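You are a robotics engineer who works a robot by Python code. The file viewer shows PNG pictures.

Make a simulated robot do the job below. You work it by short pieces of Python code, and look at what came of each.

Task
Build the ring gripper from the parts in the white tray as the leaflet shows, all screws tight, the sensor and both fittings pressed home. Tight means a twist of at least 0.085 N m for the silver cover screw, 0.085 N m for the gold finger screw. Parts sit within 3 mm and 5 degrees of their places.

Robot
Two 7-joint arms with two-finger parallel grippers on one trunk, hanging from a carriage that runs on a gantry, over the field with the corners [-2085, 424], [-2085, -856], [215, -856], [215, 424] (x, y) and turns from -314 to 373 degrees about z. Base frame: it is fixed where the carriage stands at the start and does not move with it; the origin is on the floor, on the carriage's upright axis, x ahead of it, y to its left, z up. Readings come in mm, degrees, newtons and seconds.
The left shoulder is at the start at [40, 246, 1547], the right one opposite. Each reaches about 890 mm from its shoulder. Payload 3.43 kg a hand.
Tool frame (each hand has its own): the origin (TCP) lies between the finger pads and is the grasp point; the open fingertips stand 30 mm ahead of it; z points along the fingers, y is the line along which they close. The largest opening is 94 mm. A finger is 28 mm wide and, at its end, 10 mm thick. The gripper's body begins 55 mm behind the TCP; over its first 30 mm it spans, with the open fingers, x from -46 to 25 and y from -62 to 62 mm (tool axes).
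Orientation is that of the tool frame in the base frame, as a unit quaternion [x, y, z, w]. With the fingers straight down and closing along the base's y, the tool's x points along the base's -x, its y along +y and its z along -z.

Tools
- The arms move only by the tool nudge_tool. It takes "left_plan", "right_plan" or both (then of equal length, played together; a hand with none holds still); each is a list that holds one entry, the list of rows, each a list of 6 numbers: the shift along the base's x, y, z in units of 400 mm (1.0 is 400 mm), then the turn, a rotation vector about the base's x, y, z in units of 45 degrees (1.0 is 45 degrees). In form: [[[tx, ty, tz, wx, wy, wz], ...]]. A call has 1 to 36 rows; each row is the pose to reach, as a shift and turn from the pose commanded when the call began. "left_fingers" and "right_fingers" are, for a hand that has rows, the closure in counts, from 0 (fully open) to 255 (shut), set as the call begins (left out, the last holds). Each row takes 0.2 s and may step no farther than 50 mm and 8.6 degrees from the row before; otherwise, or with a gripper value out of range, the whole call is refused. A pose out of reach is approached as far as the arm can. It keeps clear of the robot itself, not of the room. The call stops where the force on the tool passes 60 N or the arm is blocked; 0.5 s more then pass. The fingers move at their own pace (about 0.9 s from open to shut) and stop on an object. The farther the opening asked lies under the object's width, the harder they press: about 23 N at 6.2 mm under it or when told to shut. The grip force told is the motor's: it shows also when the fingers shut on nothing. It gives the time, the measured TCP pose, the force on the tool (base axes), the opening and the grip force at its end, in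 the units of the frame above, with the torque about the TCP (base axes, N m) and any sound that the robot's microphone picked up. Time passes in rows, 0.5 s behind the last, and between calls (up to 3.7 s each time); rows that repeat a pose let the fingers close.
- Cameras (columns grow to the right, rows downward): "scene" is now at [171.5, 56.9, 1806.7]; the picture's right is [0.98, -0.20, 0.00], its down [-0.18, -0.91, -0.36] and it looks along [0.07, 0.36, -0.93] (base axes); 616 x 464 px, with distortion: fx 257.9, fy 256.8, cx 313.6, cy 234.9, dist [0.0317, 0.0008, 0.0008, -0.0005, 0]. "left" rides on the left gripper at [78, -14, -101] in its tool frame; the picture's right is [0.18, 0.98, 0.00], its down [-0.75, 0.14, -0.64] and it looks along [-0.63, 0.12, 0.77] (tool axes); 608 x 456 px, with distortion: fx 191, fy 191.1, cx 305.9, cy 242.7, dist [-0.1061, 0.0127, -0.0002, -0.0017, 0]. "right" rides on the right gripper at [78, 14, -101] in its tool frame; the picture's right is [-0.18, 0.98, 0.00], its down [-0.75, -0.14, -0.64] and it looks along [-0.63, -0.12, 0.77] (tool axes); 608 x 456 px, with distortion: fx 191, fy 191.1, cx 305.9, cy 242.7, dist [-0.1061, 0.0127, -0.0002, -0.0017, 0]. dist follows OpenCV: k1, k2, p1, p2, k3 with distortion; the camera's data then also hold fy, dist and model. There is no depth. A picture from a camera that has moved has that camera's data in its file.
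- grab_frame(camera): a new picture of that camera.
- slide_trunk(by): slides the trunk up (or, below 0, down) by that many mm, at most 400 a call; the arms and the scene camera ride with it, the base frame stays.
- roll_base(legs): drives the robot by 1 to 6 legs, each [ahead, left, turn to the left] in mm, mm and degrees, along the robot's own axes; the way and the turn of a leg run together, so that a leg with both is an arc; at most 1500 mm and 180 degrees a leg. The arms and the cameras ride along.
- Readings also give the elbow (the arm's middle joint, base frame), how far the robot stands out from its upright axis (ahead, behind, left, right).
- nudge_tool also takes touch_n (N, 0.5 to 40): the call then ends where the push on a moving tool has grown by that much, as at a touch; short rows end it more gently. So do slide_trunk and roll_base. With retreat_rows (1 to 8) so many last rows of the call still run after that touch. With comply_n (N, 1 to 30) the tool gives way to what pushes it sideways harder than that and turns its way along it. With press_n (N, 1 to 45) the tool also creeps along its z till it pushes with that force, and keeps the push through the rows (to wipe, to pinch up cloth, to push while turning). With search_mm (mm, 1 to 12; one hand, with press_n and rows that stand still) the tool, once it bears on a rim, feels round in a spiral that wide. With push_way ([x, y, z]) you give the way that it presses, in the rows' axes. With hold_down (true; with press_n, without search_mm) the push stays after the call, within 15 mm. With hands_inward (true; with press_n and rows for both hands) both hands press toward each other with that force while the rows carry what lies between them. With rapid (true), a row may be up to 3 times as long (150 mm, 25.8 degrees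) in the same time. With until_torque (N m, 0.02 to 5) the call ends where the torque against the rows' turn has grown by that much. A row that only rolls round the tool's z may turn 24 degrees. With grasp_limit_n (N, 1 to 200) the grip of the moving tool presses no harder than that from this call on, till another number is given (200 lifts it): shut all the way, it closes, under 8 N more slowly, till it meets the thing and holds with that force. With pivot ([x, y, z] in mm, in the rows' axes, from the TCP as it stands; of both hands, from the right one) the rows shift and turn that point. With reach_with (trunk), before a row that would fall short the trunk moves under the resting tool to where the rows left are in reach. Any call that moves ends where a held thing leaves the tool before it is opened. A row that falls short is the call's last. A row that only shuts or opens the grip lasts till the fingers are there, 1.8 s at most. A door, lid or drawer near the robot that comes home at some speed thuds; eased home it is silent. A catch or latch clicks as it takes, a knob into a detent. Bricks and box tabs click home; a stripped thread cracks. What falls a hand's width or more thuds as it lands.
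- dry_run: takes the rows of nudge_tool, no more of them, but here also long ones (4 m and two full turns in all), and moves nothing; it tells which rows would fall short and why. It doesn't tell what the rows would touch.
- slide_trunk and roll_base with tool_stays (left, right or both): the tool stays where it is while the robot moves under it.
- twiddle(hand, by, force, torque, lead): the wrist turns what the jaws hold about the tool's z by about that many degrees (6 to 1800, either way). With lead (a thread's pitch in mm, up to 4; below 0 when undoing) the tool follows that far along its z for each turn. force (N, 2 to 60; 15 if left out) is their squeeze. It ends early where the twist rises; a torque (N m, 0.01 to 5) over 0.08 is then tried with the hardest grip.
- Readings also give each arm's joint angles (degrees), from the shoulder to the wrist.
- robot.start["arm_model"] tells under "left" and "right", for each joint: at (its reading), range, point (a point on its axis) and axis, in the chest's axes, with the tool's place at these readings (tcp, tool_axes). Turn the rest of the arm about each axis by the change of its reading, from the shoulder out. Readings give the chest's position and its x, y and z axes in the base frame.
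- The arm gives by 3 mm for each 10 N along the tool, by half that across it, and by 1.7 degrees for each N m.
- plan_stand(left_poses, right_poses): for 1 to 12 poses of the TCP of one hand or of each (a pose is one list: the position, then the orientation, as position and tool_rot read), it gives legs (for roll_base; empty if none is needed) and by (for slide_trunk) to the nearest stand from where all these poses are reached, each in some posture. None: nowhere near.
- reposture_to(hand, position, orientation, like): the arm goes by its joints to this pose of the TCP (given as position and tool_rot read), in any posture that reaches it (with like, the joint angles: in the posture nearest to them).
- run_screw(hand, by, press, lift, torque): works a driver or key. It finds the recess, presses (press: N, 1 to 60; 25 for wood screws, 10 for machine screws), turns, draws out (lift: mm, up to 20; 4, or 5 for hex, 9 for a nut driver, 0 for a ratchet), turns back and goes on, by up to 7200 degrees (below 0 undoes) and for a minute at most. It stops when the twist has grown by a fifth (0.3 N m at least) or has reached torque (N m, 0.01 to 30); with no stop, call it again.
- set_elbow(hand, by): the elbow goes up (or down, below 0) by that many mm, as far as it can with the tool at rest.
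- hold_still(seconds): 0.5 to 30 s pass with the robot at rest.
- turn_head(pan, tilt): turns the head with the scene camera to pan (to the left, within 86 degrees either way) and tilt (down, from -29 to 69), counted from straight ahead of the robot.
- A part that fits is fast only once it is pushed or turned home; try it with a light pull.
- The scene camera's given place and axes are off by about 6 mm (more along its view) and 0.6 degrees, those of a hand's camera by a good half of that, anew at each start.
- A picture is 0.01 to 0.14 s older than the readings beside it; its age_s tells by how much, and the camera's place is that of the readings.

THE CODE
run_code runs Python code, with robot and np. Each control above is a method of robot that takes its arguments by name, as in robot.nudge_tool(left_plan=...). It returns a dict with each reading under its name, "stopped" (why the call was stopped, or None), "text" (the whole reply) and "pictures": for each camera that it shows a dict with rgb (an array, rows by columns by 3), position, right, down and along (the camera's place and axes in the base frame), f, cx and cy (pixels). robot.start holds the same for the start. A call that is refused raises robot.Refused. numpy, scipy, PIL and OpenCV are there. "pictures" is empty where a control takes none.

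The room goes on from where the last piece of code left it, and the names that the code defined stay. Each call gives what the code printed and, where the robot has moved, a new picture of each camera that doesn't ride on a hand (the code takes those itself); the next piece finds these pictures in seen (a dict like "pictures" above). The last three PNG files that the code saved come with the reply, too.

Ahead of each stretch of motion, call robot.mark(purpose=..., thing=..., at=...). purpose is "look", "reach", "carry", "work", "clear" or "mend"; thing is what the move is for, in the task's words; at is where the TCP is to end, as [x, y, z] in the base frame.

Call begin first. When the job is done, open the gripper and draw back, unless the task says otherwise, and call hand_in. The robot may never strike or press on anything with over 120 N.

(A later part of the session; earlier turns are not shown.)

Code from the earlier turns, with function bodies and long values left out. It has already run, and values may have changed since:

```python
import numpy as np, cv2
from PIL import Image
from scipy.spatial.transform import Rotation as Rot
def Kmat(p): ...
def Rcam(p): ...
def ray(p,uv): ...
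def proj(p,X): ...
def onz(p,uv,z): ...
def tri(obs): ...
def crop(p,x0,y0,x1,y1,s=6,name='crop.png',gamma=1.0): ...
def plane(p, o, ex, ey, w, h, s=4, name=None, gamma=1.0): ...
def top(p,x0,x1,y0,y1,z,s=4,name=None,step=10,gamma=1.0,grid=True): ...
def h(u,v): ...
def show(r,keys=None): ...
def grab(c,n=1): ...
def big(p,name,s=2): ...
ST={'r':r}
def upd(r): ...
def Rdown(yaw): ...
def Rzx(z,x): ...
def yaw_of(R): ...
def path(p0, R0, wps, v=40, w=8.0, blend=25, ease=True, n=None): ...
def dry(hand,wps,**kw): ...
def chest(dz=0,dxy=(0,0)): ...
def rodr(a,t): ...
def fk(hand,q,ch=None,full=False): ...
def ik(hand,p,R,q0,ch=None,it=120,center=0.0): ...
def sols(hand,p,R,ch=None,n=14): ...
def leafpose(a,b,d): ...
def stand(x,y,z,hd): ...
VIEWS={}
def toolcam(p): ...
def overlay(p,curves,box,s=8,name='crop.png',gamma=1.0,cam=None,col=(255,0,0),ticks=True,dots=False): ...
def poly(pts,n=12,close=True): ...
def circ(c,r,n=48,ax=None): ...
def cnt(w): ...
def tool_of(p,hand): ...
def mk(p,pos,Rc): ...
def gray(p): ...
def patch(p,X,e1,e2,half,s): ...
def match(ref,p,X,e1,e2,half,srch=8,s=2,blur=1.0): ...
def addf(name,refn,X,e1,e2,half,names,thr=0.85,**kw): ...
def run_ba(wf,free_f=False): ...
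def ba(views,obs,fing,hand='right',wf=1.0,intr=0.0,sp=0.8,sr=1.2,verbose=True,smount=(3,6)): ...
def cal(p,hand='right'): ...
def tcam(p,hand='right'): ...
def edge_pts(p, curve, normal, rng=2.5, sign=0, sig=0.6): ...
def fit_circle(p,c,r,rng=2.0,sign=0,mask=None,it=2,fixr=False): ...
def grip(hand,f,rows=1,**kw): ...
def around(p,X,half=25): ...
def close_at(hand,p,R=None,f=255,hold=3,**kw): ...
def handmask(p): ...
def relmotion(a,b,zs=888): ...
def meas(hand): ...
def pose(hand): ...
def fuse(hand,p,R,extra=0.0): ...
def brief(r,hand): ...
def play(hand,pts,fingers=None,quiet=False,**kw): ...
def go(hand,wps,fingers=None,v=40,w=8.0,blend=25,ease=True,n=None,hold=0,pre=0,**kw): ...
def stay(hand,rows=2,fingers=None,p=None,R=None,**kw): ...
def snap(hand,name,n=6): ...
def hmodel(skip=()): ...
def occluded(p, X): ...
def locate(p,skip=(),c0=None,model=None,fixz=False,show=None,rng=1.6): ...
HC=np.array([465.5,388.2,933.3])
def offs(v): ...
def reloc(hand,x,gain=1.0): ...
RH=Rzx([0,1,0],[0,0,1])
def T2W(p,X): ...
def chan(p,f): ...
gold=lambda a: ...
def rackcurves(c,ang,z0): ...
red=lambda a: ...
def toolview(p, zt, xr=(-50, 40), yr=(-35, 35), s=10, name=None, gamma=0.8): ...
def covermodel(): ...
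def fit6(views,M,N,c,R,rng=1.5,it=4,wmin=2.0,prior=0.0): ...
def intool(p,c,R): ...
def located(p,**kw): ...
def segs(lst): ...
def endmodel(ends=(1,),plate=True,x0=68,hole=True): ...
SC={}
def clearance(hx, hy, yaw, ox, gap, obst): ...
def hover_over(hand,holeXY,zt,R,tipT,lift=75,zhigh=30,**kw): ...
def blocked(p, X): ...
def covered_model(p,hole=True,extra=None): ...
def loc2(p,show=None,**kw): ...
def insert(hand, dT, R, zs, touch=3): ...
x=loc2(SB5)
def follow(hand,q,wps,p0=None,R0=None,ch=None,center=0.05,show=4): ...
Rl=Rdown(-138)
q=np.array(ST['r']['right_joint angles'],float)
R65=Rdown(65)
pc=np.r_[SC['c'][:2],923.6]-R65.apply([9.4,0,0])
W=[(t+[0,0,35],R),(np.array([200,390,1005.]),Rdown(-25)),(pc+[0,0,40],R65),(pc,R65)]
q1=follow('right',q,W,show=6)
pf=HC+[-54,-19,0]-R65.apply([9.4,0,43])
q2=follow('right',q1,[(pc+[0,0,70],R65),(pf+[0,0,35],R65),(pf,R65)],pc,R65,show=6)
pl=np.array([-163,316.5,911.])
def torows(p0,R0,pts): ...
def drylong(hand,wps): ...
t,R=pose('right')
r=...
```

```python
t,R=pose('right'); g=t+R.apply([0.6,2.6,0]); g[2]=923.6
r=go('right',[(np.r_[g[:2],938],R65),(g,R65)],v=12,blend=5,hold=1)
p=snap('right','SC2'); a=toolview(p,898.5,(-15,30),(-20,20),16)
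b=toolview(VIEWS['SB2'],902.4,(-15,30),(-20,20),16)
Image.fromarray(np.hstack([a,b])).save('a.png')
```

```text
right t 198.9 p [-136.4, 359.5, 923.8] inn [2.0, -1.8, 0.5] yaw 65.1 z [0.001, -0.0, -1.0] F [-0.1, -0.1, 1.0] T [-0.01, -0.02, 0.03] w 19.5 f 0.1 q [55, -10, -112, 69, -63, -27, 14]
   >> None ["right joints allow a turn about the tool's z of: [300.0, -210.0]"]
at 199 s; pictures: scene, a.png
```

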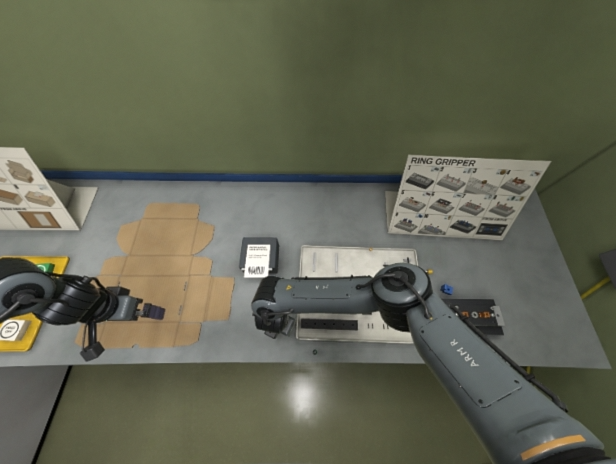

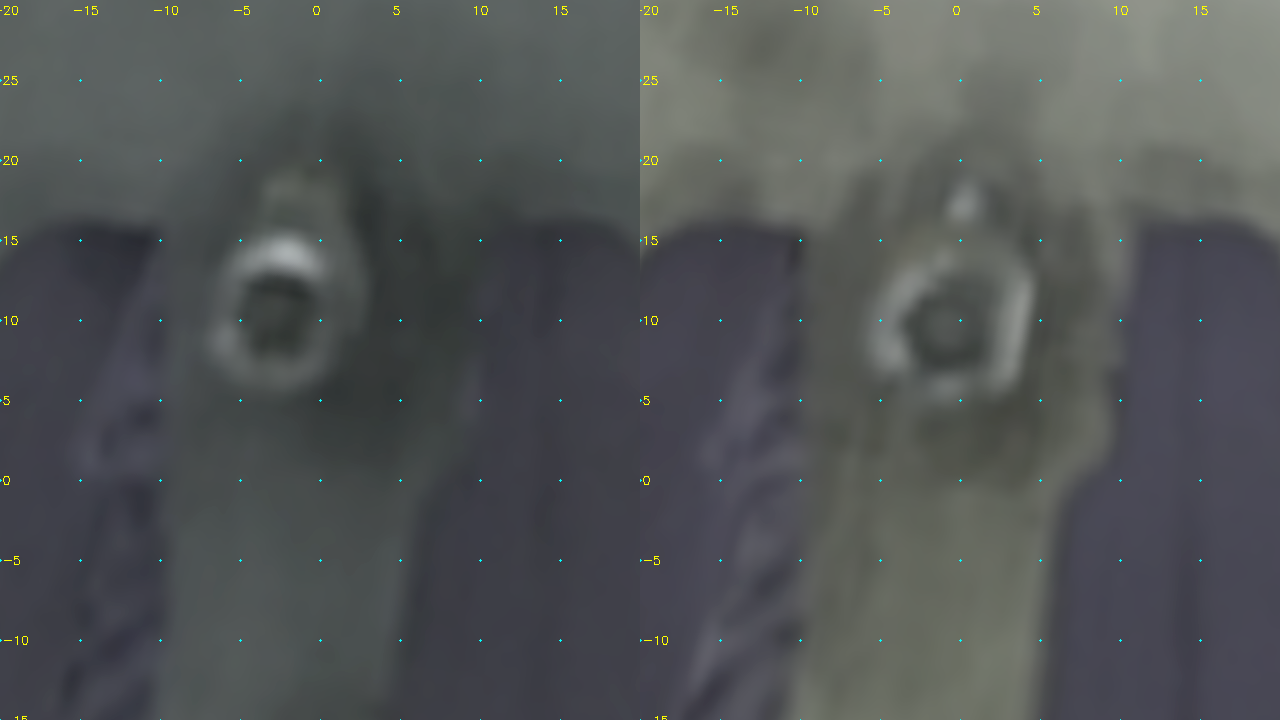

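```python
t,R=pose('right'); g=t+R.apply([0.8,-2.4,0]); g[2]=923.6
r=play('right',[(g,R65)])
p=snap('right','SC3'); a=toolview(p,898.5,(-15,30),(-20,20),16)
Image.fromarray(a).save('a.png')
```

```text
right t 199.4 p [-137.5, 360.9, 923.7] inn [2.2, -1.2, 0.3] yaw 65.0 z [0.001, -0.0, -1.0] F [-0.6, 0.0, 0.0] T [-0.01, -0.03, -0.01] w 19.5 f 0.0 q [55, -10, -112, 68, -63, -26, 14]
   >> None ["right joints allow a turn about the tool's z of: [300.0, -210.0]"]
at 199 s; pictures: scene, a.png
```

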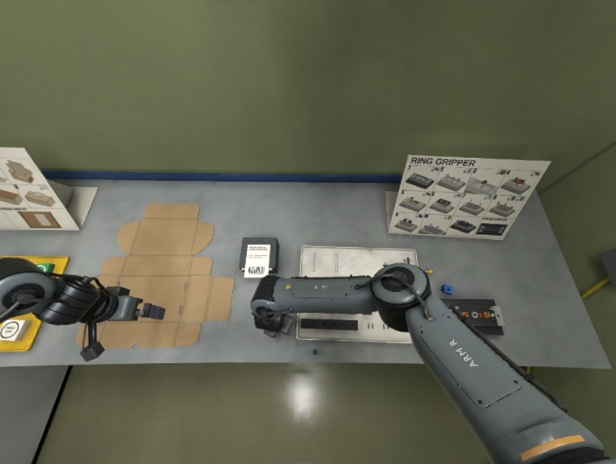

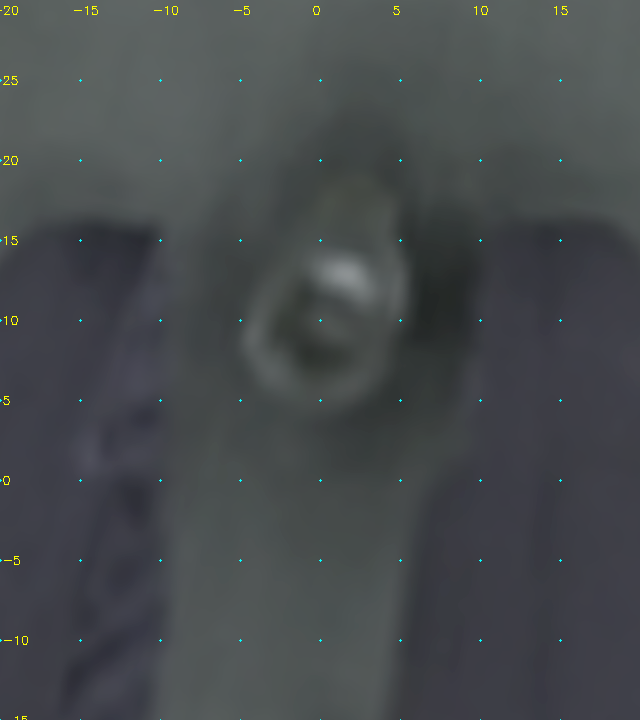

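```python
r=stay('right',2,fingers=255)
p=snap('right','SC4'); a=toolview(p,898.5,(-15,30),(-20,20),16)
w=r['right_grip_width']
if 7.5<w<9.8:
    scT=np.array([9.2,0,43.2])
    robot.mark(purpose='carry',thing='silver cover screw',at=(HC+[-54,-19,0]-R65.apply(scT)).tolist())
    r=hover_over('right',(-54,-19),10,R65,scT)
    p=snap('right','SC5'); x=loc2(p,'b.png')
    b=toolview(p,p['t'][2]-25,(-15,30),(-20,20),16)
    c=toolview(p,HC[2]+6,(-15,30),(-20,20),16)
    Image.fromarray(np.hstack([a,b,c])).save('a.png')
    print('hole in tool',p['R'].inv().apply(x[:3]+[-54,-19,6]-p['t']))
```

```text
right t 200.4 p [-137.1, 360.6, 923.7] inn [1.6, -1.0, 0.1] yaw 65.1 z [0.001, -0.0, -1.0] F [0.0, 0.2, 0.3] T [0.01, -0.01, 0.01] w 9.0 f 22.8 q [55, -10, -112, 68, -63, -26, 14]
   >> None ["right joints allow a turn about the tool's z of: [300.0, -210.0]"]
right t 204.5 p [408.3, 361.0, 986.2] inn [1.3, 0.3, -0.6] yaw 64.9 z [-0.001, 0.0, -1.0] F [-0.7, -0.3, -1.0] T [-0.03, -0.01, -0.02] w 9.0 f 22.9 q [71, 76, -120, 106, -42, -16, -41]
   >> None ["right joints allow a turn about the tool's z of: [210.0, -130.0]"]
housing [464.38 387.84 933.37   1.76] n 296 med 0.11
hole in tool [ 7.96 -1.38 46.81]
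at 205 s; pictures: scene, b.png, a.png
```

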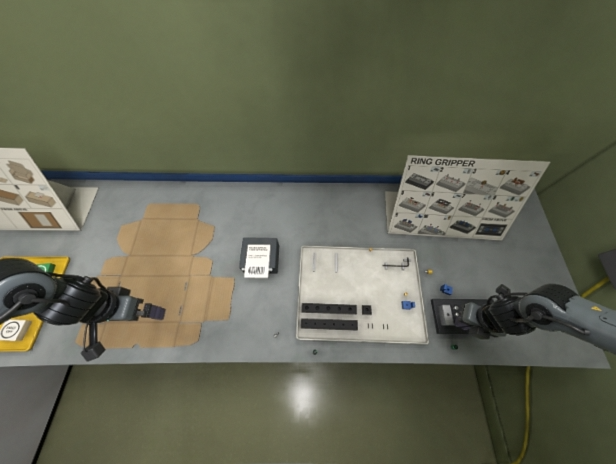

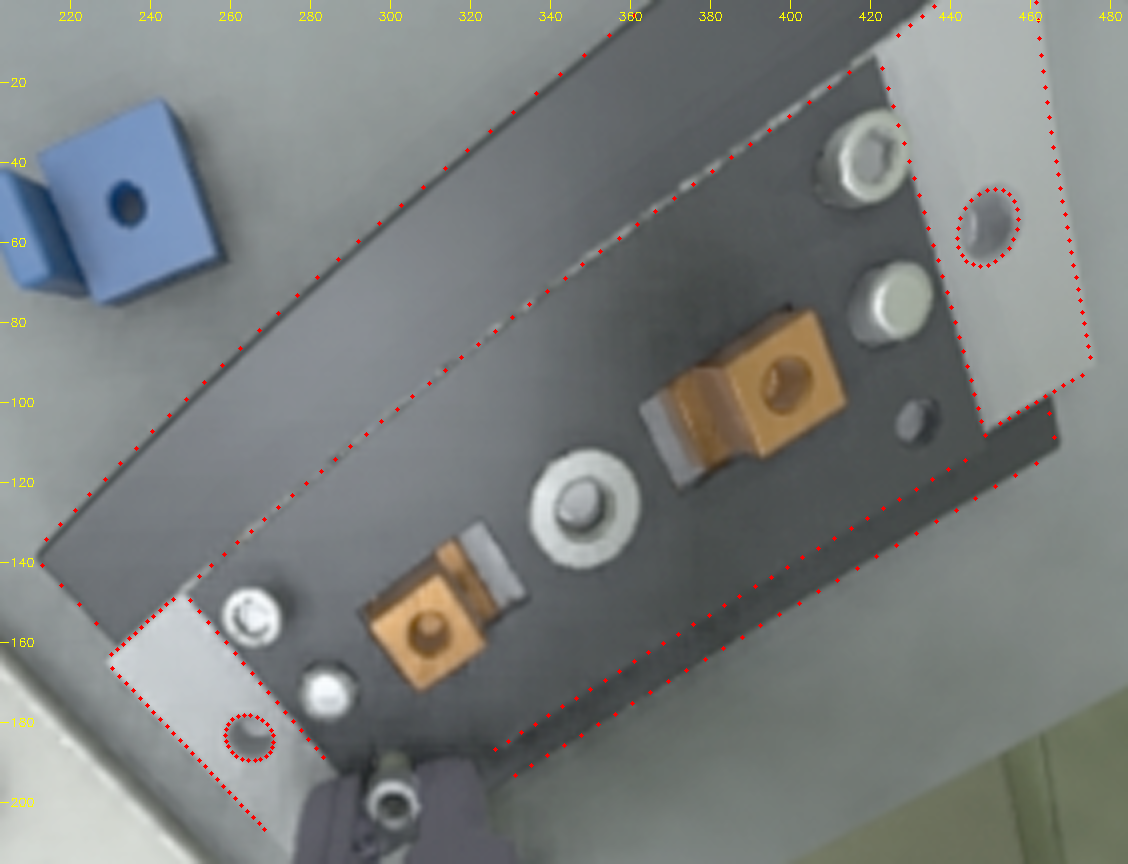

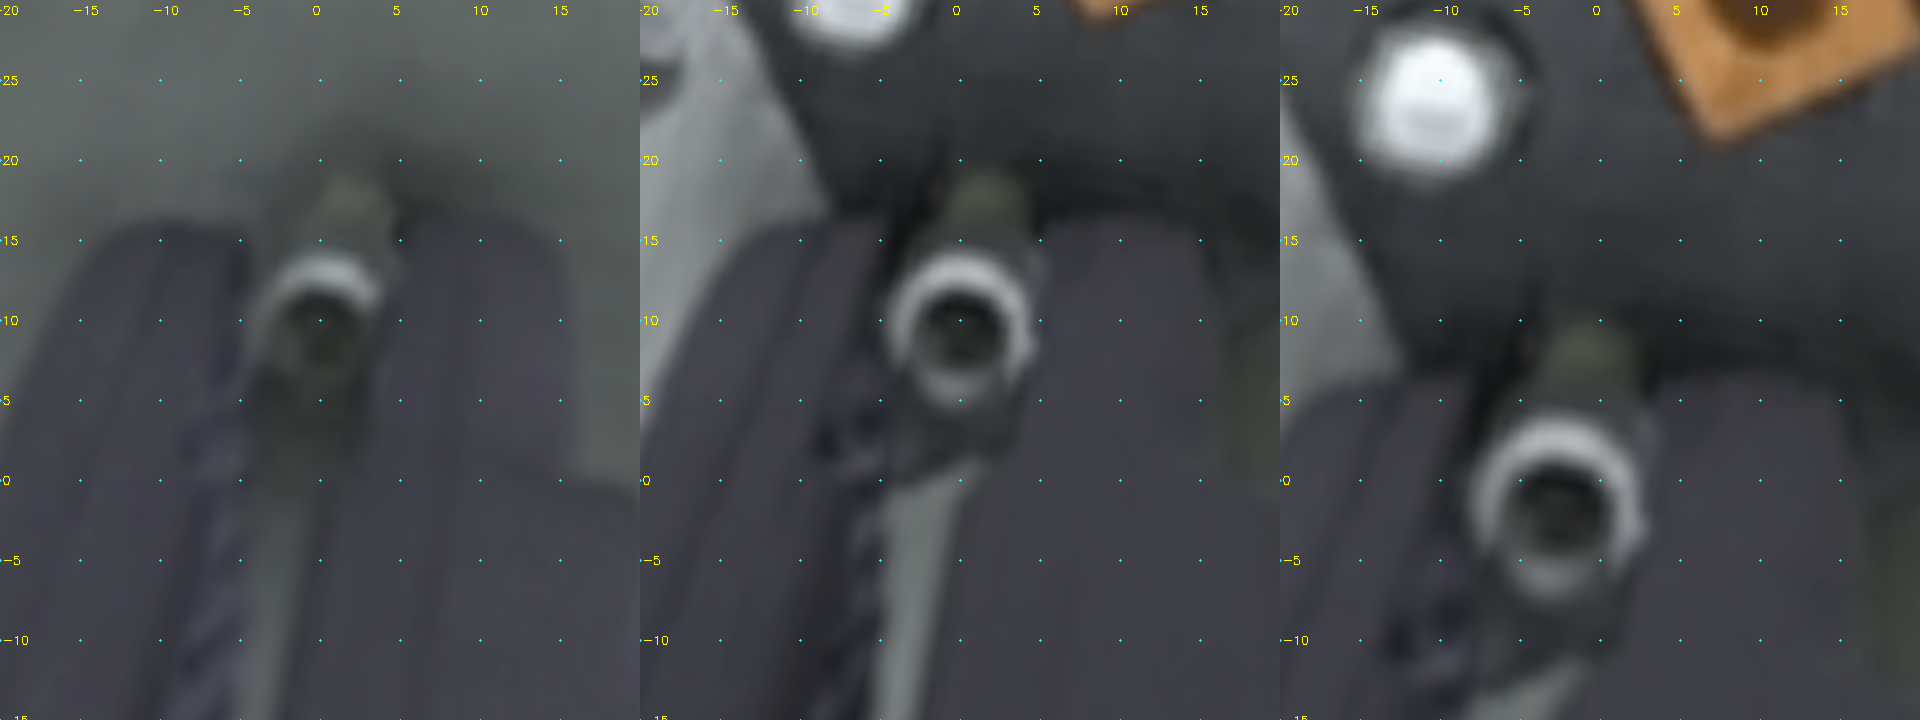

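```python
t,R=pose('right'); g=t+R.apply([-1.0,-1.0,2.0])
r=play('right',[(g,R65)]*2)
p=snap('right','SC6'); x=loc2(p)
hT=p['R'].inv().apply(x[:3]+[-54,-19,6]-p['t']); print('hole in tool',hT)
toolview(p,HC[2]+6,(-15,30),(-20,20),16,'a.png',gamma=0.6);
```

```text
right t 205.0 p [407.6, 360.9, 984.0] inn [1.8, 1.0, -0.5] yaw 64.9 z [-0.0, 0.0, -1.0] F [-0.3, -0.6, 0.1] T [0.0, 0.02, -0.01] w 9.0 f 23.0 q [70, 76, -121, 105, -42, -16, -41]
   >> None ["right joints allow a turn about the tool's z of: [210.0, -130.0]"]
housing [465.16 387.57 933.88   3.53] n 284 med 0.10
hole in tool [ 8.47  0.02 44.13]
at 205 s; pictures: scene, a.png
```

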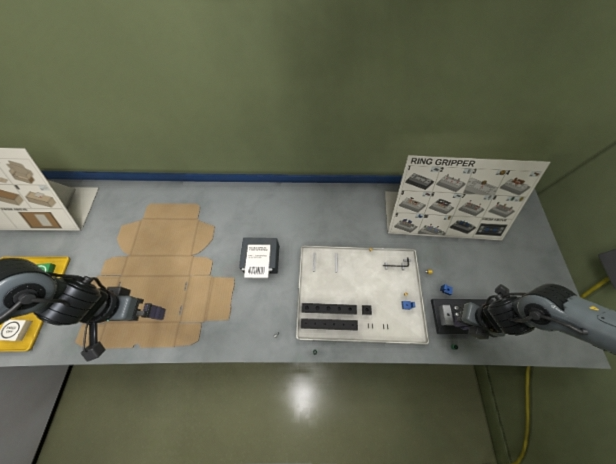

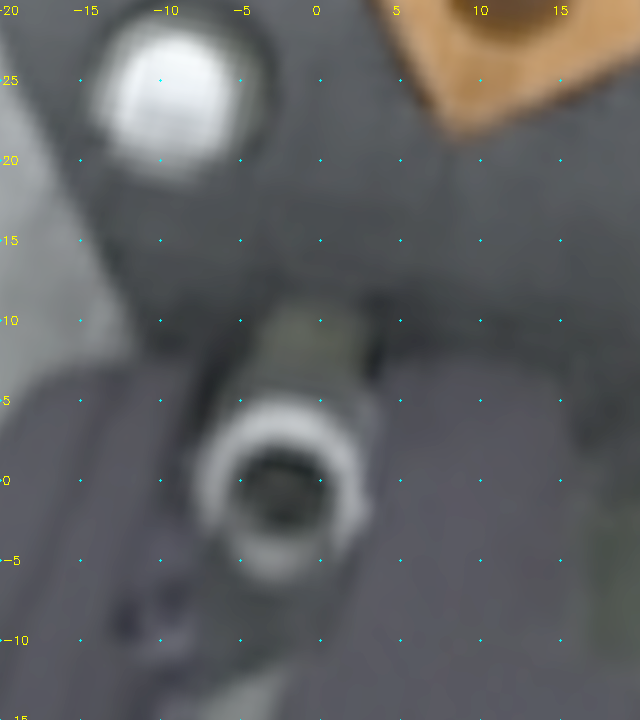

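```python
r=insert('right',(-0.6,0),R65,[0.8,2.2,3.8,5.4,6.6,7.3,7.3])
p=snap('right','SC7'); x=loc2(p,'a.png')
hT=p['R'].inv().apply(x[:3]+[-54,-19,6]-p['t']); print('hole in tool',hT,'tip z',hT[2]+6-43.2)
```

```text
right t 206.8 p [407.1, 360.9, 977.2] inn [-0.7, 1.0, 0.0] yaw 64.9 z [0.001, 0.0, -1.0] F [2.6, -0.4, -0.3] T [-0.02, -0.06, 0.01] w 8.3 f 23.3 q [69, 75, -121, 105, -41, -17, -41]
   >> stopped in row 7 (right hand): the force on the tool changed by as much as was asked; the commanded pose now lies on the row's line, as far along as the tool got ["right joints allow a turn about the tool's z of: [210.0, -130.0]", "stopped in row 7 (right hand): the force on the tool changed by as much as was asked; the commanded pose now lies on the row's line, as far along as the tool got"]
housing [464.69 388.62 932.9    3.21] n 285 med 0.12
hole in tool [ 9.42 -0.49 38.3 ] tip z 1.104954852949632
at 207 s; pictures: scene, a.png
```

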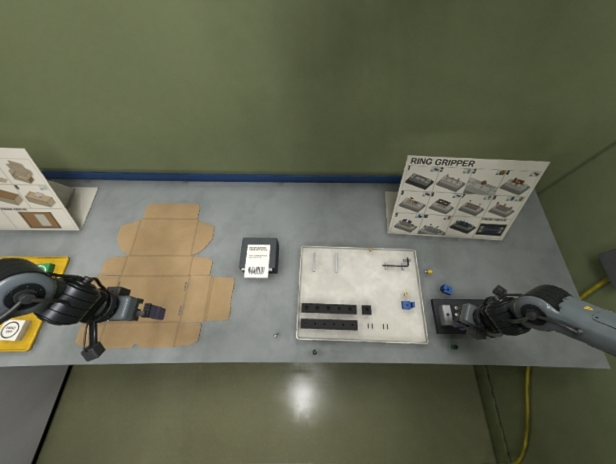

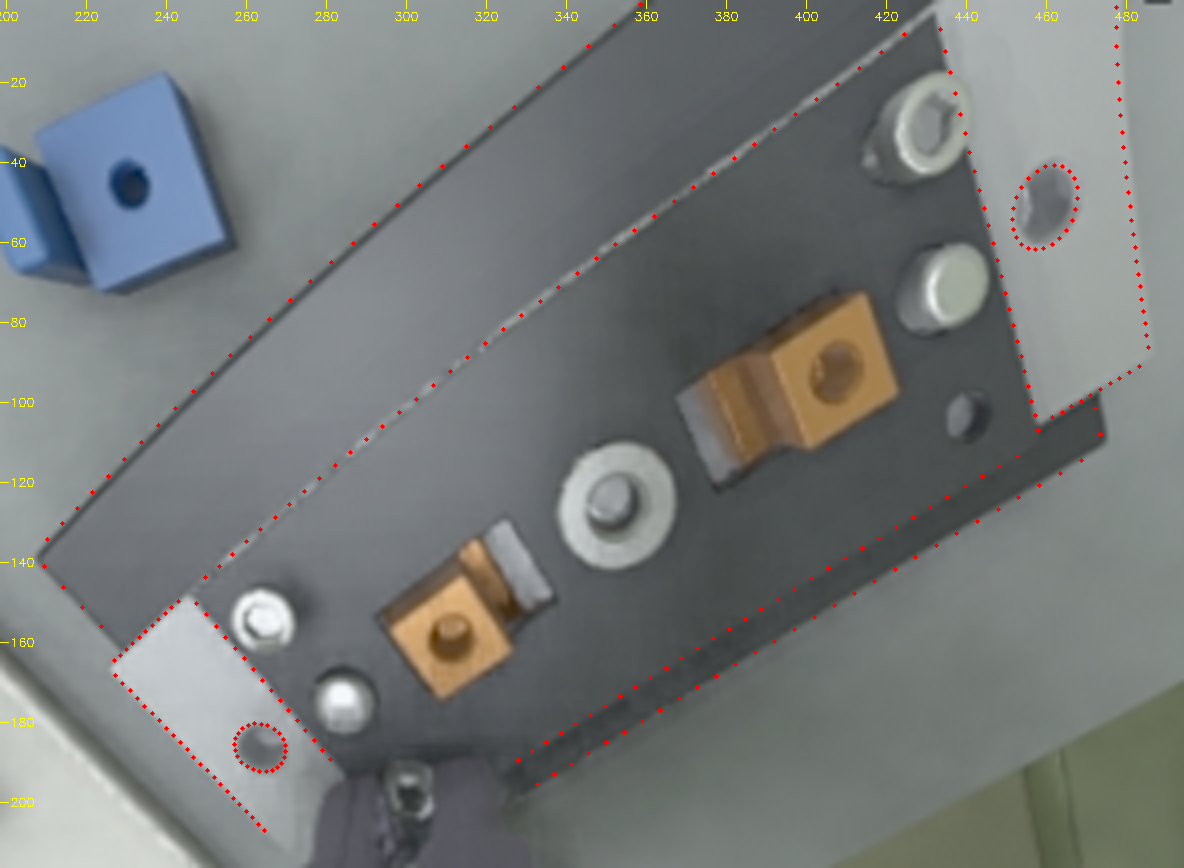

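```python
X=np.array([-150,328,884.])
ims=[toolview(VIEWS['SC7'],VIEWS['SC7']['t'][2]-25,(-10,30),(-20,20),10)]
for n,q in VIEWS.items():
    uv=proj(q,X); d=q['position']-X
    if 5<uv[0]<603 and 5<uv[1]<330 and np.linalg.norm(d)<420:
        print(n,d.round(0),uv.round(0)); im=top(q,-170,-130,308,348,884,s=10,gamma=0.8); cv2.putText(im,n,(300,390),0,0.7,(255,0,0),2); ims.append(im)
while len(ims)%4: ims.append(ims[0]*0)
Image.fromarray(np.vstack([np.hstack(ims[i:i+4]) for i in range(0,min(len(ims),16),4)])).save('a.png')
```

```text
C1 [184. -73. 181.] [499. 156.]
C2 [183. -73. 144.] [529. 170.]
C3 [183. -73. 144.] [529. 170.]
E1 [-37.   5. 172.] [306. 145.]
E2 [-45.   5. 123.] [305. 174.]
E3 [-44.   5. 123.] [305. 174.]
K1 [165. 115. 178.] [426. 234.]
K2 [165. 116. 141.] [442. 255.]
K6 [ 55.  26. 172.] [380. 116.]
K7a [ 55.  24. 138.] [395. 126.]
K7 [ 55.  24. 138.] [395. 126.]
SA1 [373.  76. 165.] [228. 328.]
SC1 [ 53.  91. 162.] [315. 219.]
SC2 [ 57.  90. 137.] [312. 236.]
SC3 [ 56.  91. 137.] [314. 236.]
SC4 [ 56.  91. 137.] [313. 236.]
at 207 s; pictures: a.png
```

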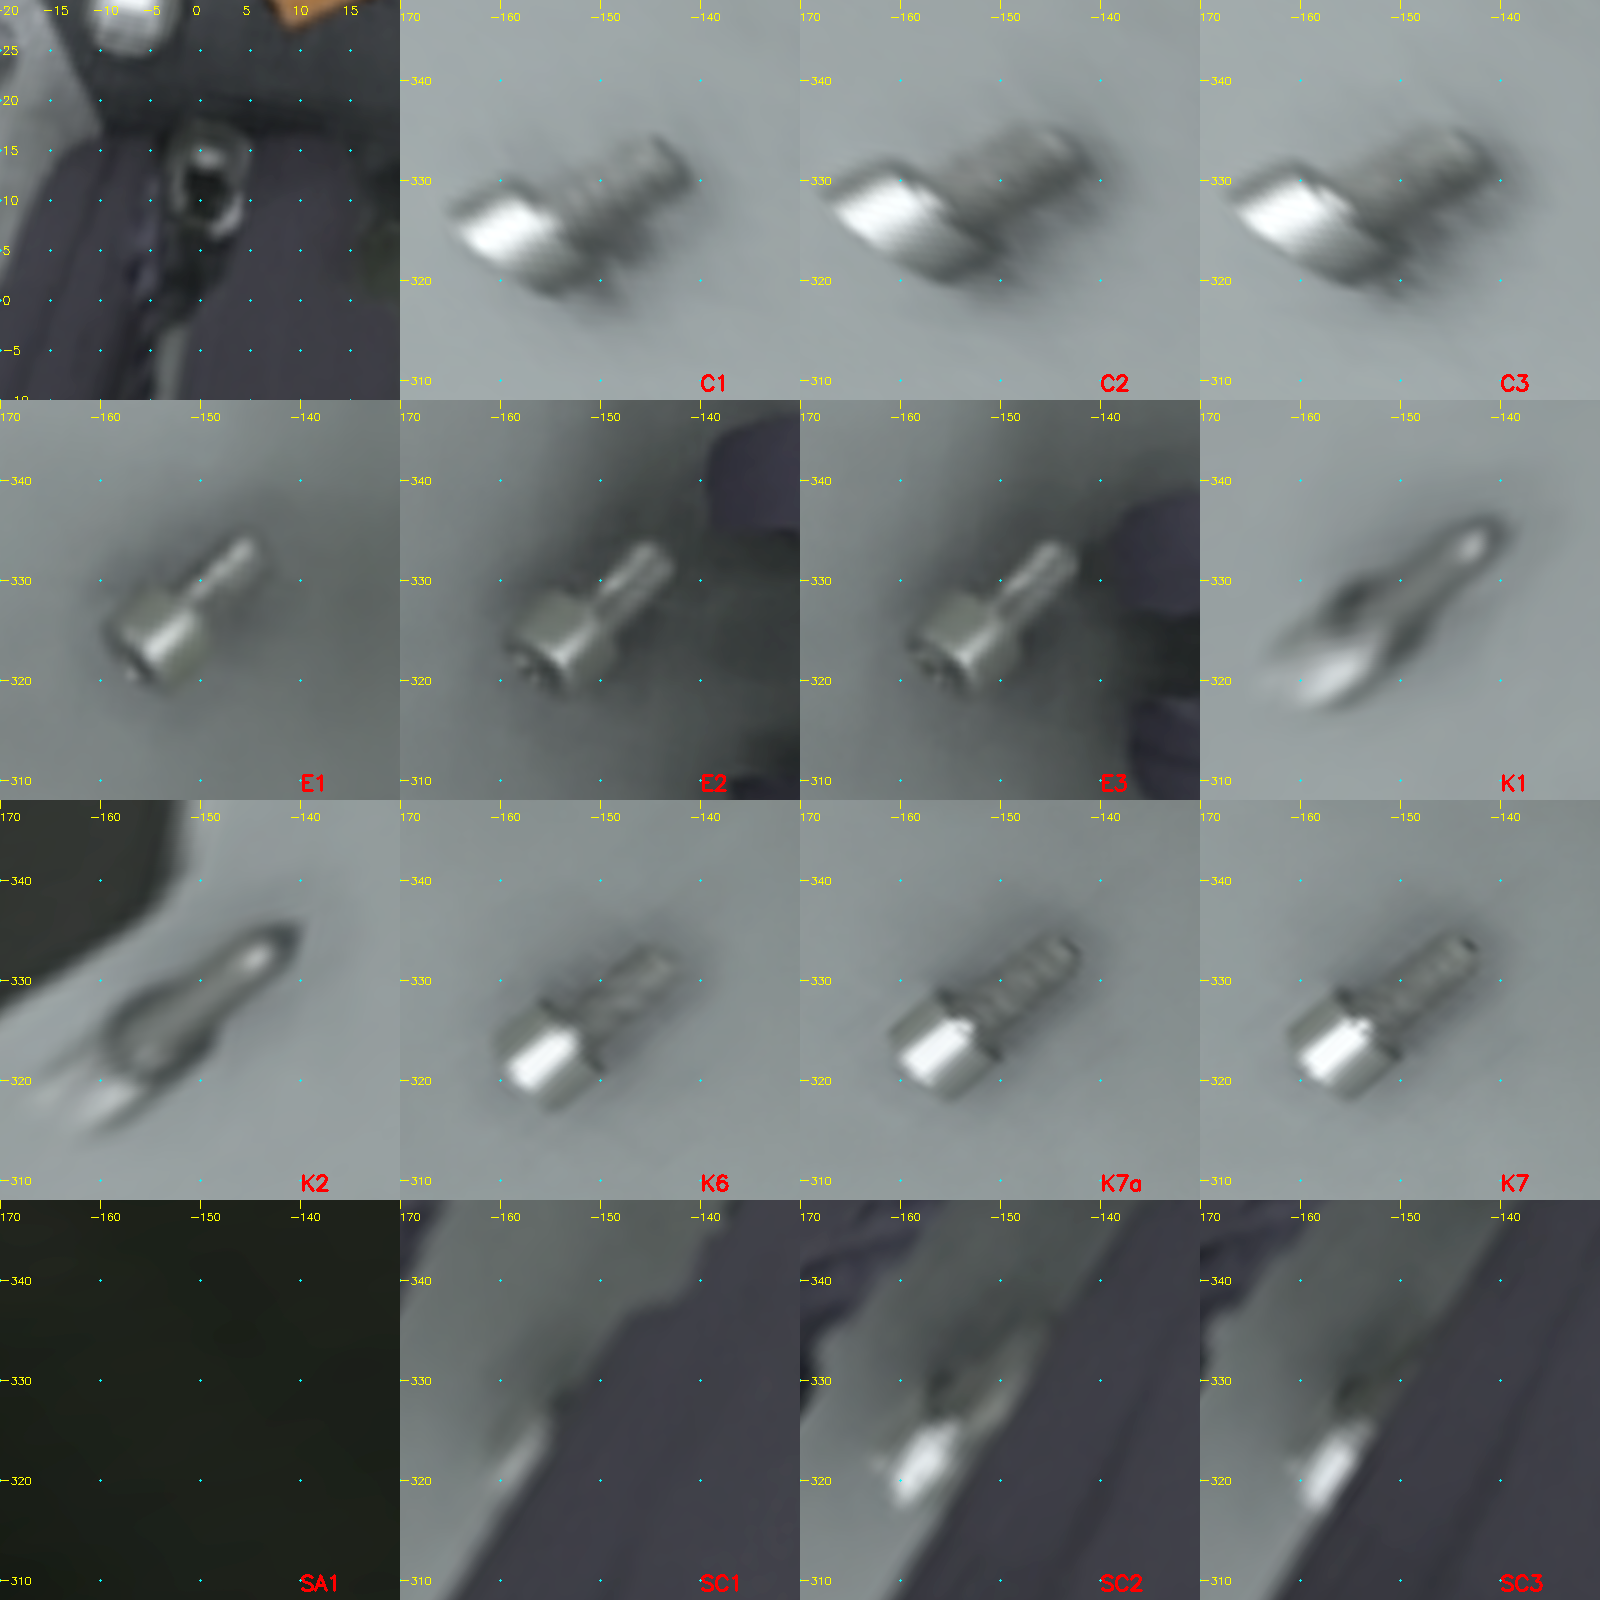

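```python
s_=np.radians(10.5); d222=np.array([np.cos(np.radians(222)),np.sin(np.radians(222)),0])
RL=Rzx(np.sin(s_)*d222-[0,0,np.cos(s_)],d222)
headL=np.array([-154.8,323.7,885.4]); gL=headL-RL.apply([-8.5,0,26.2]); print(gL, 'corner z',(gL+RL.apply([-14,0,30]))[2])
t,R=pose('right')
hov=gL-RL.apply([0,0,22])
W=[(t+[0,0,25],R),(np.array([t[0]-30,t[1],1008]),R),(np.array([120,345,1005.]),Rdown(143)),(hov+[25,0,30],RL),(hov,RL),(gL,RL)]
dry('right',W)
q3=follow('right',np.array(ST['r']['right_joint angles'],float),W,show=6)
tipT=np.array([-23.2,0,26.2])
ph=HC+[54,-19,10]-RH.apply(tipT)
Rmid=Rzx([0.0,0.5,-0.866],[-0.5,0.866,0.3])
for name,W2 in {'slerp':[(gL+[0,0,60],RL),(np.array([150,320,1030.]),RL*Rot.from_rotvec((RL.inv()*RH).as_rotvec()/2)),(ph+[-20,-10,40],RH),(ph,RH)]}.items():
    print(name,np.degrees((RL.inv()*RH).magnitude()))
    q4=follow('right',q3,W2,gL,RL,show=4)
    drylong('right',W+W2)
```

```text
[-157.46  321.3   912.71] corner z 880.6613359610501
25 rows: every row is in reach
   0 [406. 361. 997.] [  61.   78. -107.  108.  -47.  -18.  -42.] e 0.0 m 36
   6 [ 248.  353. 1006.] [ 48.  62. -90. 118. -63. -34. -56.] e 0.0 m 21
   12 [  97.  343. 1001.] [  60.   34. -106.  115.  -68.  -36.  -74.] e 0.0 m 16
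   18 [-47. 331. 978.] [  59.   12. -108.  100.  -63.  -30. -114.] e 0.0 m 21
   24 [-157.  321.  913.] [  54.   -8. -114.   71.  -54.  -20. -145.] e 0.0 m 15
rows 25 worst [ 0.  14.6]
slerp 143.55401094529432
   0 [-157.  321.  934.] [  56.   -7. -113.   75.  -57.  -20. -143.] e 0.0 m 16
   4 [-60. 321. 991.] [  57.   23. -112.  110.  -37.  -38. -141.] e 0.0 m 31
   8 [  71.  320. 1015.] [  51.   54. -129.  124.   22.  -30. -172.] e 1.6 m 0
   12 [ 209.  322. 1026.] [  23.   72. -112.  115.   48.    1. -170.] e 0.0 m 2
   16 [ 358.  328. 1016.] [ -12.   67.  -78.   91.   71.   18. -135.] e 0.0 m 13
   20 [501. 335. 998.] [ -31.   46.  -32.   65.   67.   34. -105.] e 0.0 m 17
   22 [520. 343. 966.] [ -25.   38.  -24.   52.   59.   46. -105.] e 0.0 m 25
rows 23 worst [3.9 0. ]
every row is in reach
at 207 s; pictures: scene
```

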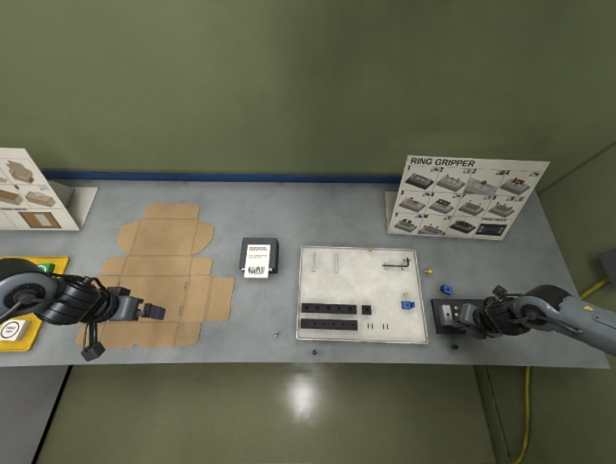

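```python
t,R=pose('right')
robot.mark(purpose='clear',thing='silver cover screw',at=(t+[0,0,25]).tolist())
r=go('right',[(t+[0,0,25],R65)],fingers=cnt(14.5),pre=2,v=14)
if not r['stopped']:
    p=snap('right','SC8',3); big(p,'c.png')
    robot.mark(purpose='reach',thing='silver cover screw',at=gL.tolist())
    r=go('right',[(np.array([t[0]-30,t[1],1008]),R65),(np.array([120,345,1005.]),Rdown(143)),(hov+[25,0,30],RL),(hov,RL)],fingers=cnt(22),hold=2)
    p=snap('right','SD1')
    def screwlines(c,ax,rh=4.5,rs=2.5,lh=7,L=18.2):
        e1=np.cross(ax,[0,0,1.]); e1=e1/np.linalg.norm(e1) if np.linalg.norm(e1)>1e-3 else np.array([1.,0,0]); e2=np.cross(ax,e1)
        return [circ(c-ax*lh/2,rh,ax=(e1,e2)),circ(c+ax*lh/2,rh,ax=(e1,e2)),circ(c+ax*(L-lh/2),rs,ax=(e1,e2))]
    axL=-RL.as_matrix()[:,0]
    a=overlay(p,screwlines(headL,axL),around(p,headL,22),16,None,0.7,dots=True); b=overlay(p,[],around(p,headL,22),16,None,0.7)
    Image.fromarray(np.hstack([a,b])).save('a.png')
```

```text
right t 208.9 p [407.1, 361.0, 1002.2] inn [-0.1, 0.3, 0.0] yaw 64.9 z [0.001, 0.0, -1.0] F [0.0, -0.1, 0.4] T [-0.01, -0.01, -0.02] w 14.0 f 0.0 q [72, 78, -119, 108, -46, -17, -40]
   >> None ["right joints allow a turn about the tool's z of: [210.0, -130.0]"]
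right t 214.1 p [-153.8, 323.6, 933.9] inn [0.9, -0.5, -0.5] yaw -138.0 z [-0.135, -0.123, -0.983] F [0.0, -0.4, -0.3] T [0.0, -0.03, 0.0] w 22.1 f 0.0 q [62, -10, -122, 76, -51, -14, -136]
   >> None ["right joints allow a turn about the tool's z of: [360.0, -50.0]"]
at 214 s; pictures: scene, c.png, a.png
```

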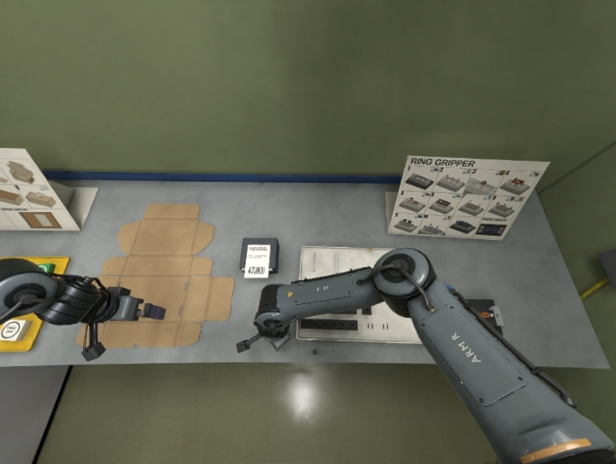

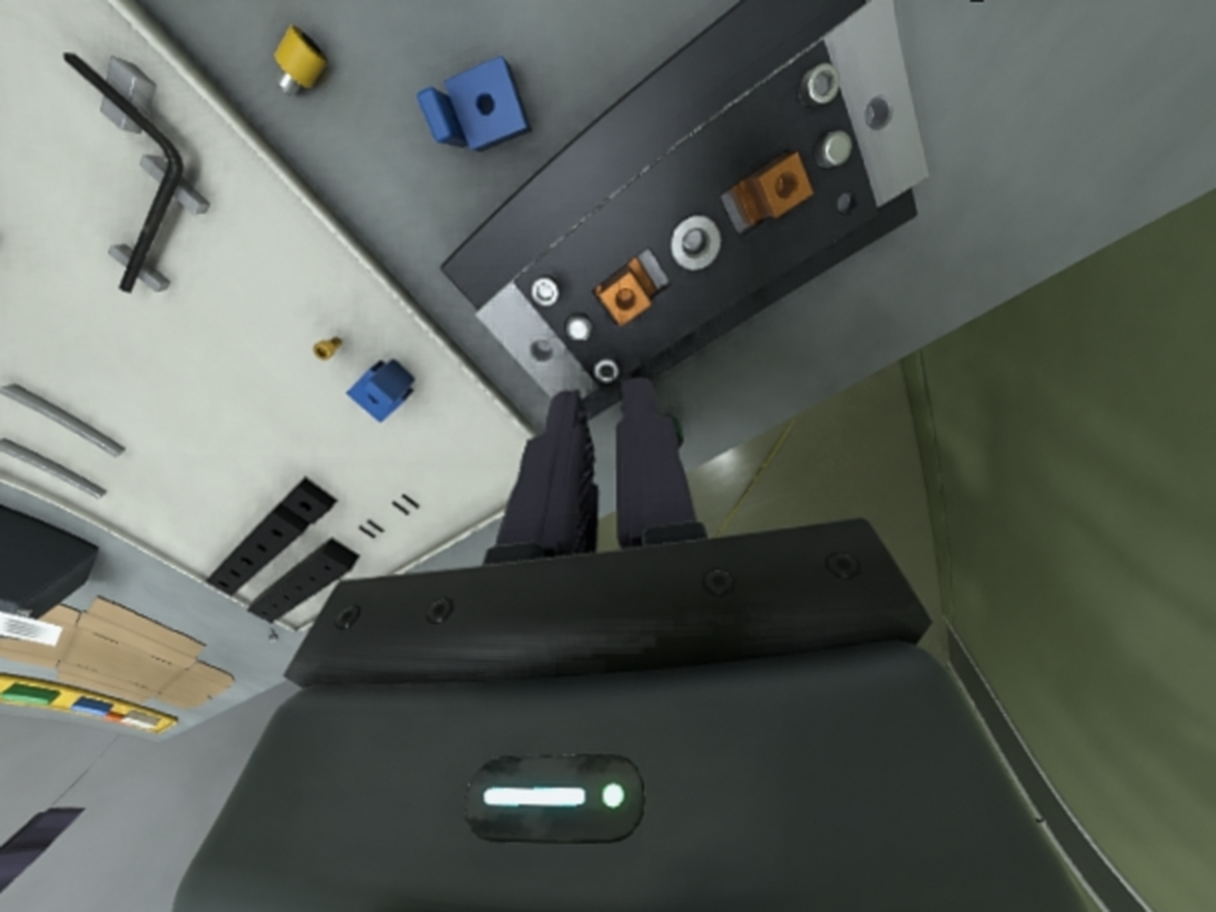

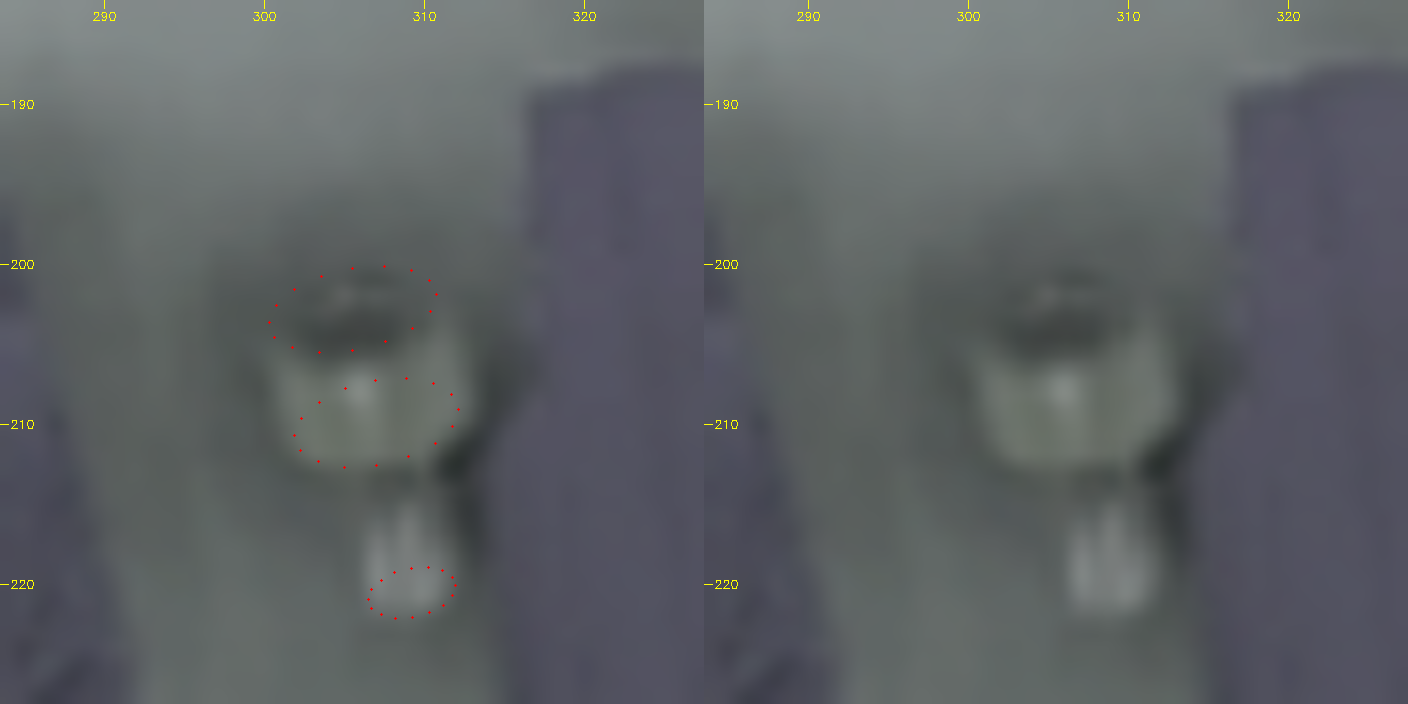

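```python
t,R=pose('right')
pts=[(gL-RL.apply([0,0,d]),RL) for d in (17,12,7,3,1,0,0)]
r=play('right',pts,touch_n=2.5)
p=snap('right','SD2')
a=overlay(p,screwlines(headL+[0,0,0.4],axL,5),around(p,headL,22),16,None,0.7,dots=True); b=overlay(p,[],around(p,headL,22),16,None,0.7)
Image.fromarray(np.hstack([a,b])).save('a.png'); print(p['R'].inv().apply(headL+[0,0,0.4]-p['t']))
```

```text
right t 215.7 p [-157.8, 322.0, 912.7] inn [-0.9, 1.5, -0.1] yaw -138.1 z [-0.135, -0.123, -0.983] F [0.6, -0.7, -0.5] T [-0.03, -0.01, 0.0] w 22.1 f 0.2 q [58, -11, -120, 72, -51, -15, -140]
   >> None ["right joints allow a turn about the tool's z of: [340.0, -50.0]"]
[-8.28 -0.71 25.8 ]
at 216 s; pictures: scene, a.png
```

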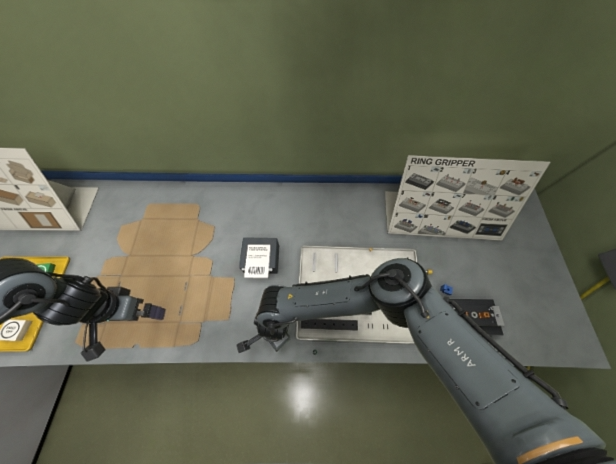

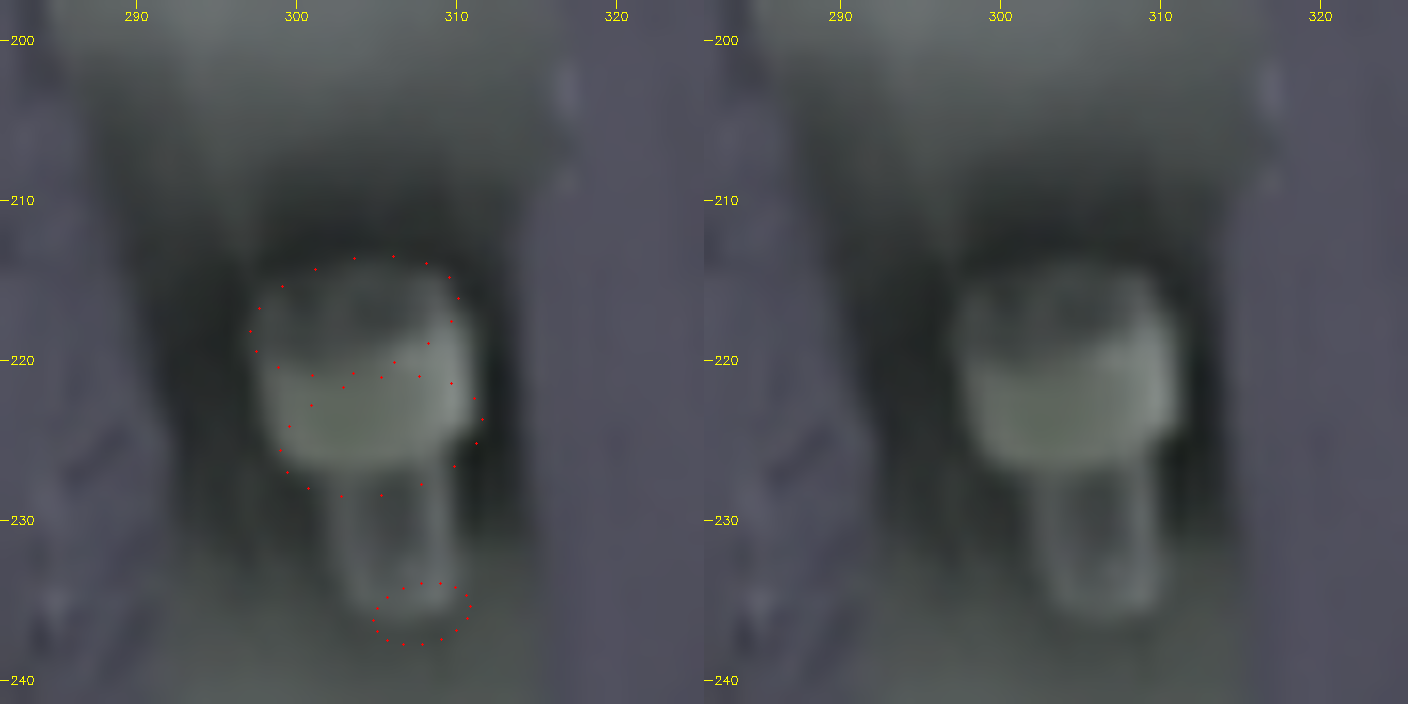

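```python
r=stay('right',2,fingers=255)
p=snap('right','SD3')
def inhand(p,cT,axT=np.array([-1.,0,0]),rh=5,rs=2.5,lh=6.3,L=18.0):
    return screwlines(p['t']+p['R'].apply(cT),p['R'].apply(axT),rh,rs,lh,L)
cT=np.array([-7.4,0,25.8])
a=overlay(p,inhand(p,cT),around(p,headL,22),16,None,0.6,dots=True); b=overlay(p,[],around(p,headL,22),16,None,0.6)
Image.fromarray(np.hstack([a,b])).save('a.png')
t,R=pose('right'); tipT=np.array([-22.2,0,25.8]); ph=HC+[54,-19,11]-RH.apply(tipT); print(ph)
# yaw back first, pitch up later, so that the wrist stays off its limits
def Ryp(yaw,pitch):
    d=np.array([np.cos(np.radians(yaw)),np.sin(np.radians(yaw)),0]); s=np.radians(pitch)
    return Rzx(np.sin(s)*d-[0,0,np.cos(s)],np.cos(s)*d+[0,0,np.sin(s)])
for mid in [(150,25),(140,35),(130,40),(156,45)]:
    W2=[(t+[5,0,55],R),(np.array([150,335,1030.]),Ryp(*mid)),(ph+[-25,-10,45],RH),(ph,RH)]
    print(mid); q4=follow('right',np.array(ST['r']['right_joint angles'],float),W2,show=5); dry('right',W2)
```

```text
right t 216.7 p [-158.5, 322.1, 913.0] inn [-2.2, 0.5, 0.9] yaw -138.1 z [-0.135, -0.123, -0.983] F [0.4, 0.2, -0.5] T [-0.02, 0.04, -0.02] w 9.0 f 23.3 q [58, -11, -120, 71, -51, -15, -140]
   >> None ["right joints allow a turn about the tool's z of: [340.0, -50.0]"]
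[519.5 343.4 966.5]
(150, 25)
   0 [-157.  322.  934.] [  58.   -8. -115.   76.  -55.  -18. -140.] e 0.0 m 15
   5 [-23. 328. 995.] [  55.   27. -104.  111.  -52.  -35. -123.] e 0.0 m 32
   10 [ 137.  334. 1027.] [  36.   65.  -89.  128.  -30.  -36. -124.] e 0.0 m 16
   15 [ 291.  334. 1022.] [   4.   81.  -87.  117.   37.   -6. -143.] e 0.0 m 27
   20 [ 444.  334. 1014.] [ -24.   63.  -62.   81.   74.   16. -113.] e 0.0 m 10
   24 [520. 343. 966.] [ -24.   38.  -25.   51.   61.   45. -104.] e 0.0 m 23
rows 25 worst [ 0.  10.4]
25 rows: every row is in reach
(140, 35)
   0 [-157.  322.  934.] [  58.   -8. -115.   76.  -55.  -18. -140.] e 0.0 m 15
   5 [-42. 327. 991.] [  53.   26. -105.  109.  -47.  -35. -127.] e 0.0 m 35
   10 [  94.  333. 1019.] [  34.   61.  -94.  126.  -15.  -36. -134.] e 0.0 m 18
   15 [ 256.  335. 1024.] [   6.   79.  -88.  120.   36.   -9. -143.] e 0.0 m 24
   20 [ 436.  334. 1015.] [ -23.   63.  -62.   83.   74.   15. -114.] e 0.0 m 10
   24 [520. 343. 966.] [ -24.   38.  -25.   51.   61.   45. -104.] e 0.0 m 23
rows 25 worst [ 0.  10.4]
25 rows: every row is in reach
(130, 40)
   0 [-157.  322.  935.] [  58.   -8. -115.   76.  -55.  -18. -140.] e 0.0 m 15
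   5 [-49. 327. 989.] [  53.   25. -105.  109.  -44.  -37. -128.] e 0.0 m 35
   10 [  76.  332. 1015.] [  34.   58.  -98.  125.   -5.  -39. -139.] e 0.0 m 19
   15 [ 231.  335. 1026.] [   6.   75.  -89.  122.   39.  -14. -142.] e 0.0 m 22
   20 [ 429.  334. 1015.] [ -23.   64.  -63.   85.   73.   14. -115.] e 0.0 m 11
   24 [520. 343. 966.] [ -24.   38.  -25.   51.   61.   45. -104.] e 0.0 m 23
rows 25 worst [ 0.  10.2]
25 rows: every row is in reach
(156, 45)
   0 [-157.  322.  934.] [  58.   -8. -115.   76.  -55.  -18. -140.] e 0.0 m 15
   5 [-23. 328. 995.] [  53.   33. -106.  112.  -38.  -30. -137.] e 0.0 m 32
   10 [ 136.  334. 1027.] [  31.   71.  -93.  123.   -6.  -11. -145.] e 0.0 m 21
   15 [ 304.  334. 1022.] [   0.   77.  -87.  106.   48.   13. -138.] e 0.0 m 34
   20 [ 473.  334. 1013.] [ -30.   54.  -45.   73.   72.   26. -107.] e 0.0 m 12
   23 [520. 343. 966.] [ -25.   38.  -25.   51.   60.   45. -104.] e 0.0 m 24
rows 24 worst [ 0.  11.1]
24 rows: every row is in reach
at 217 s; pictures: scene, a.png
```

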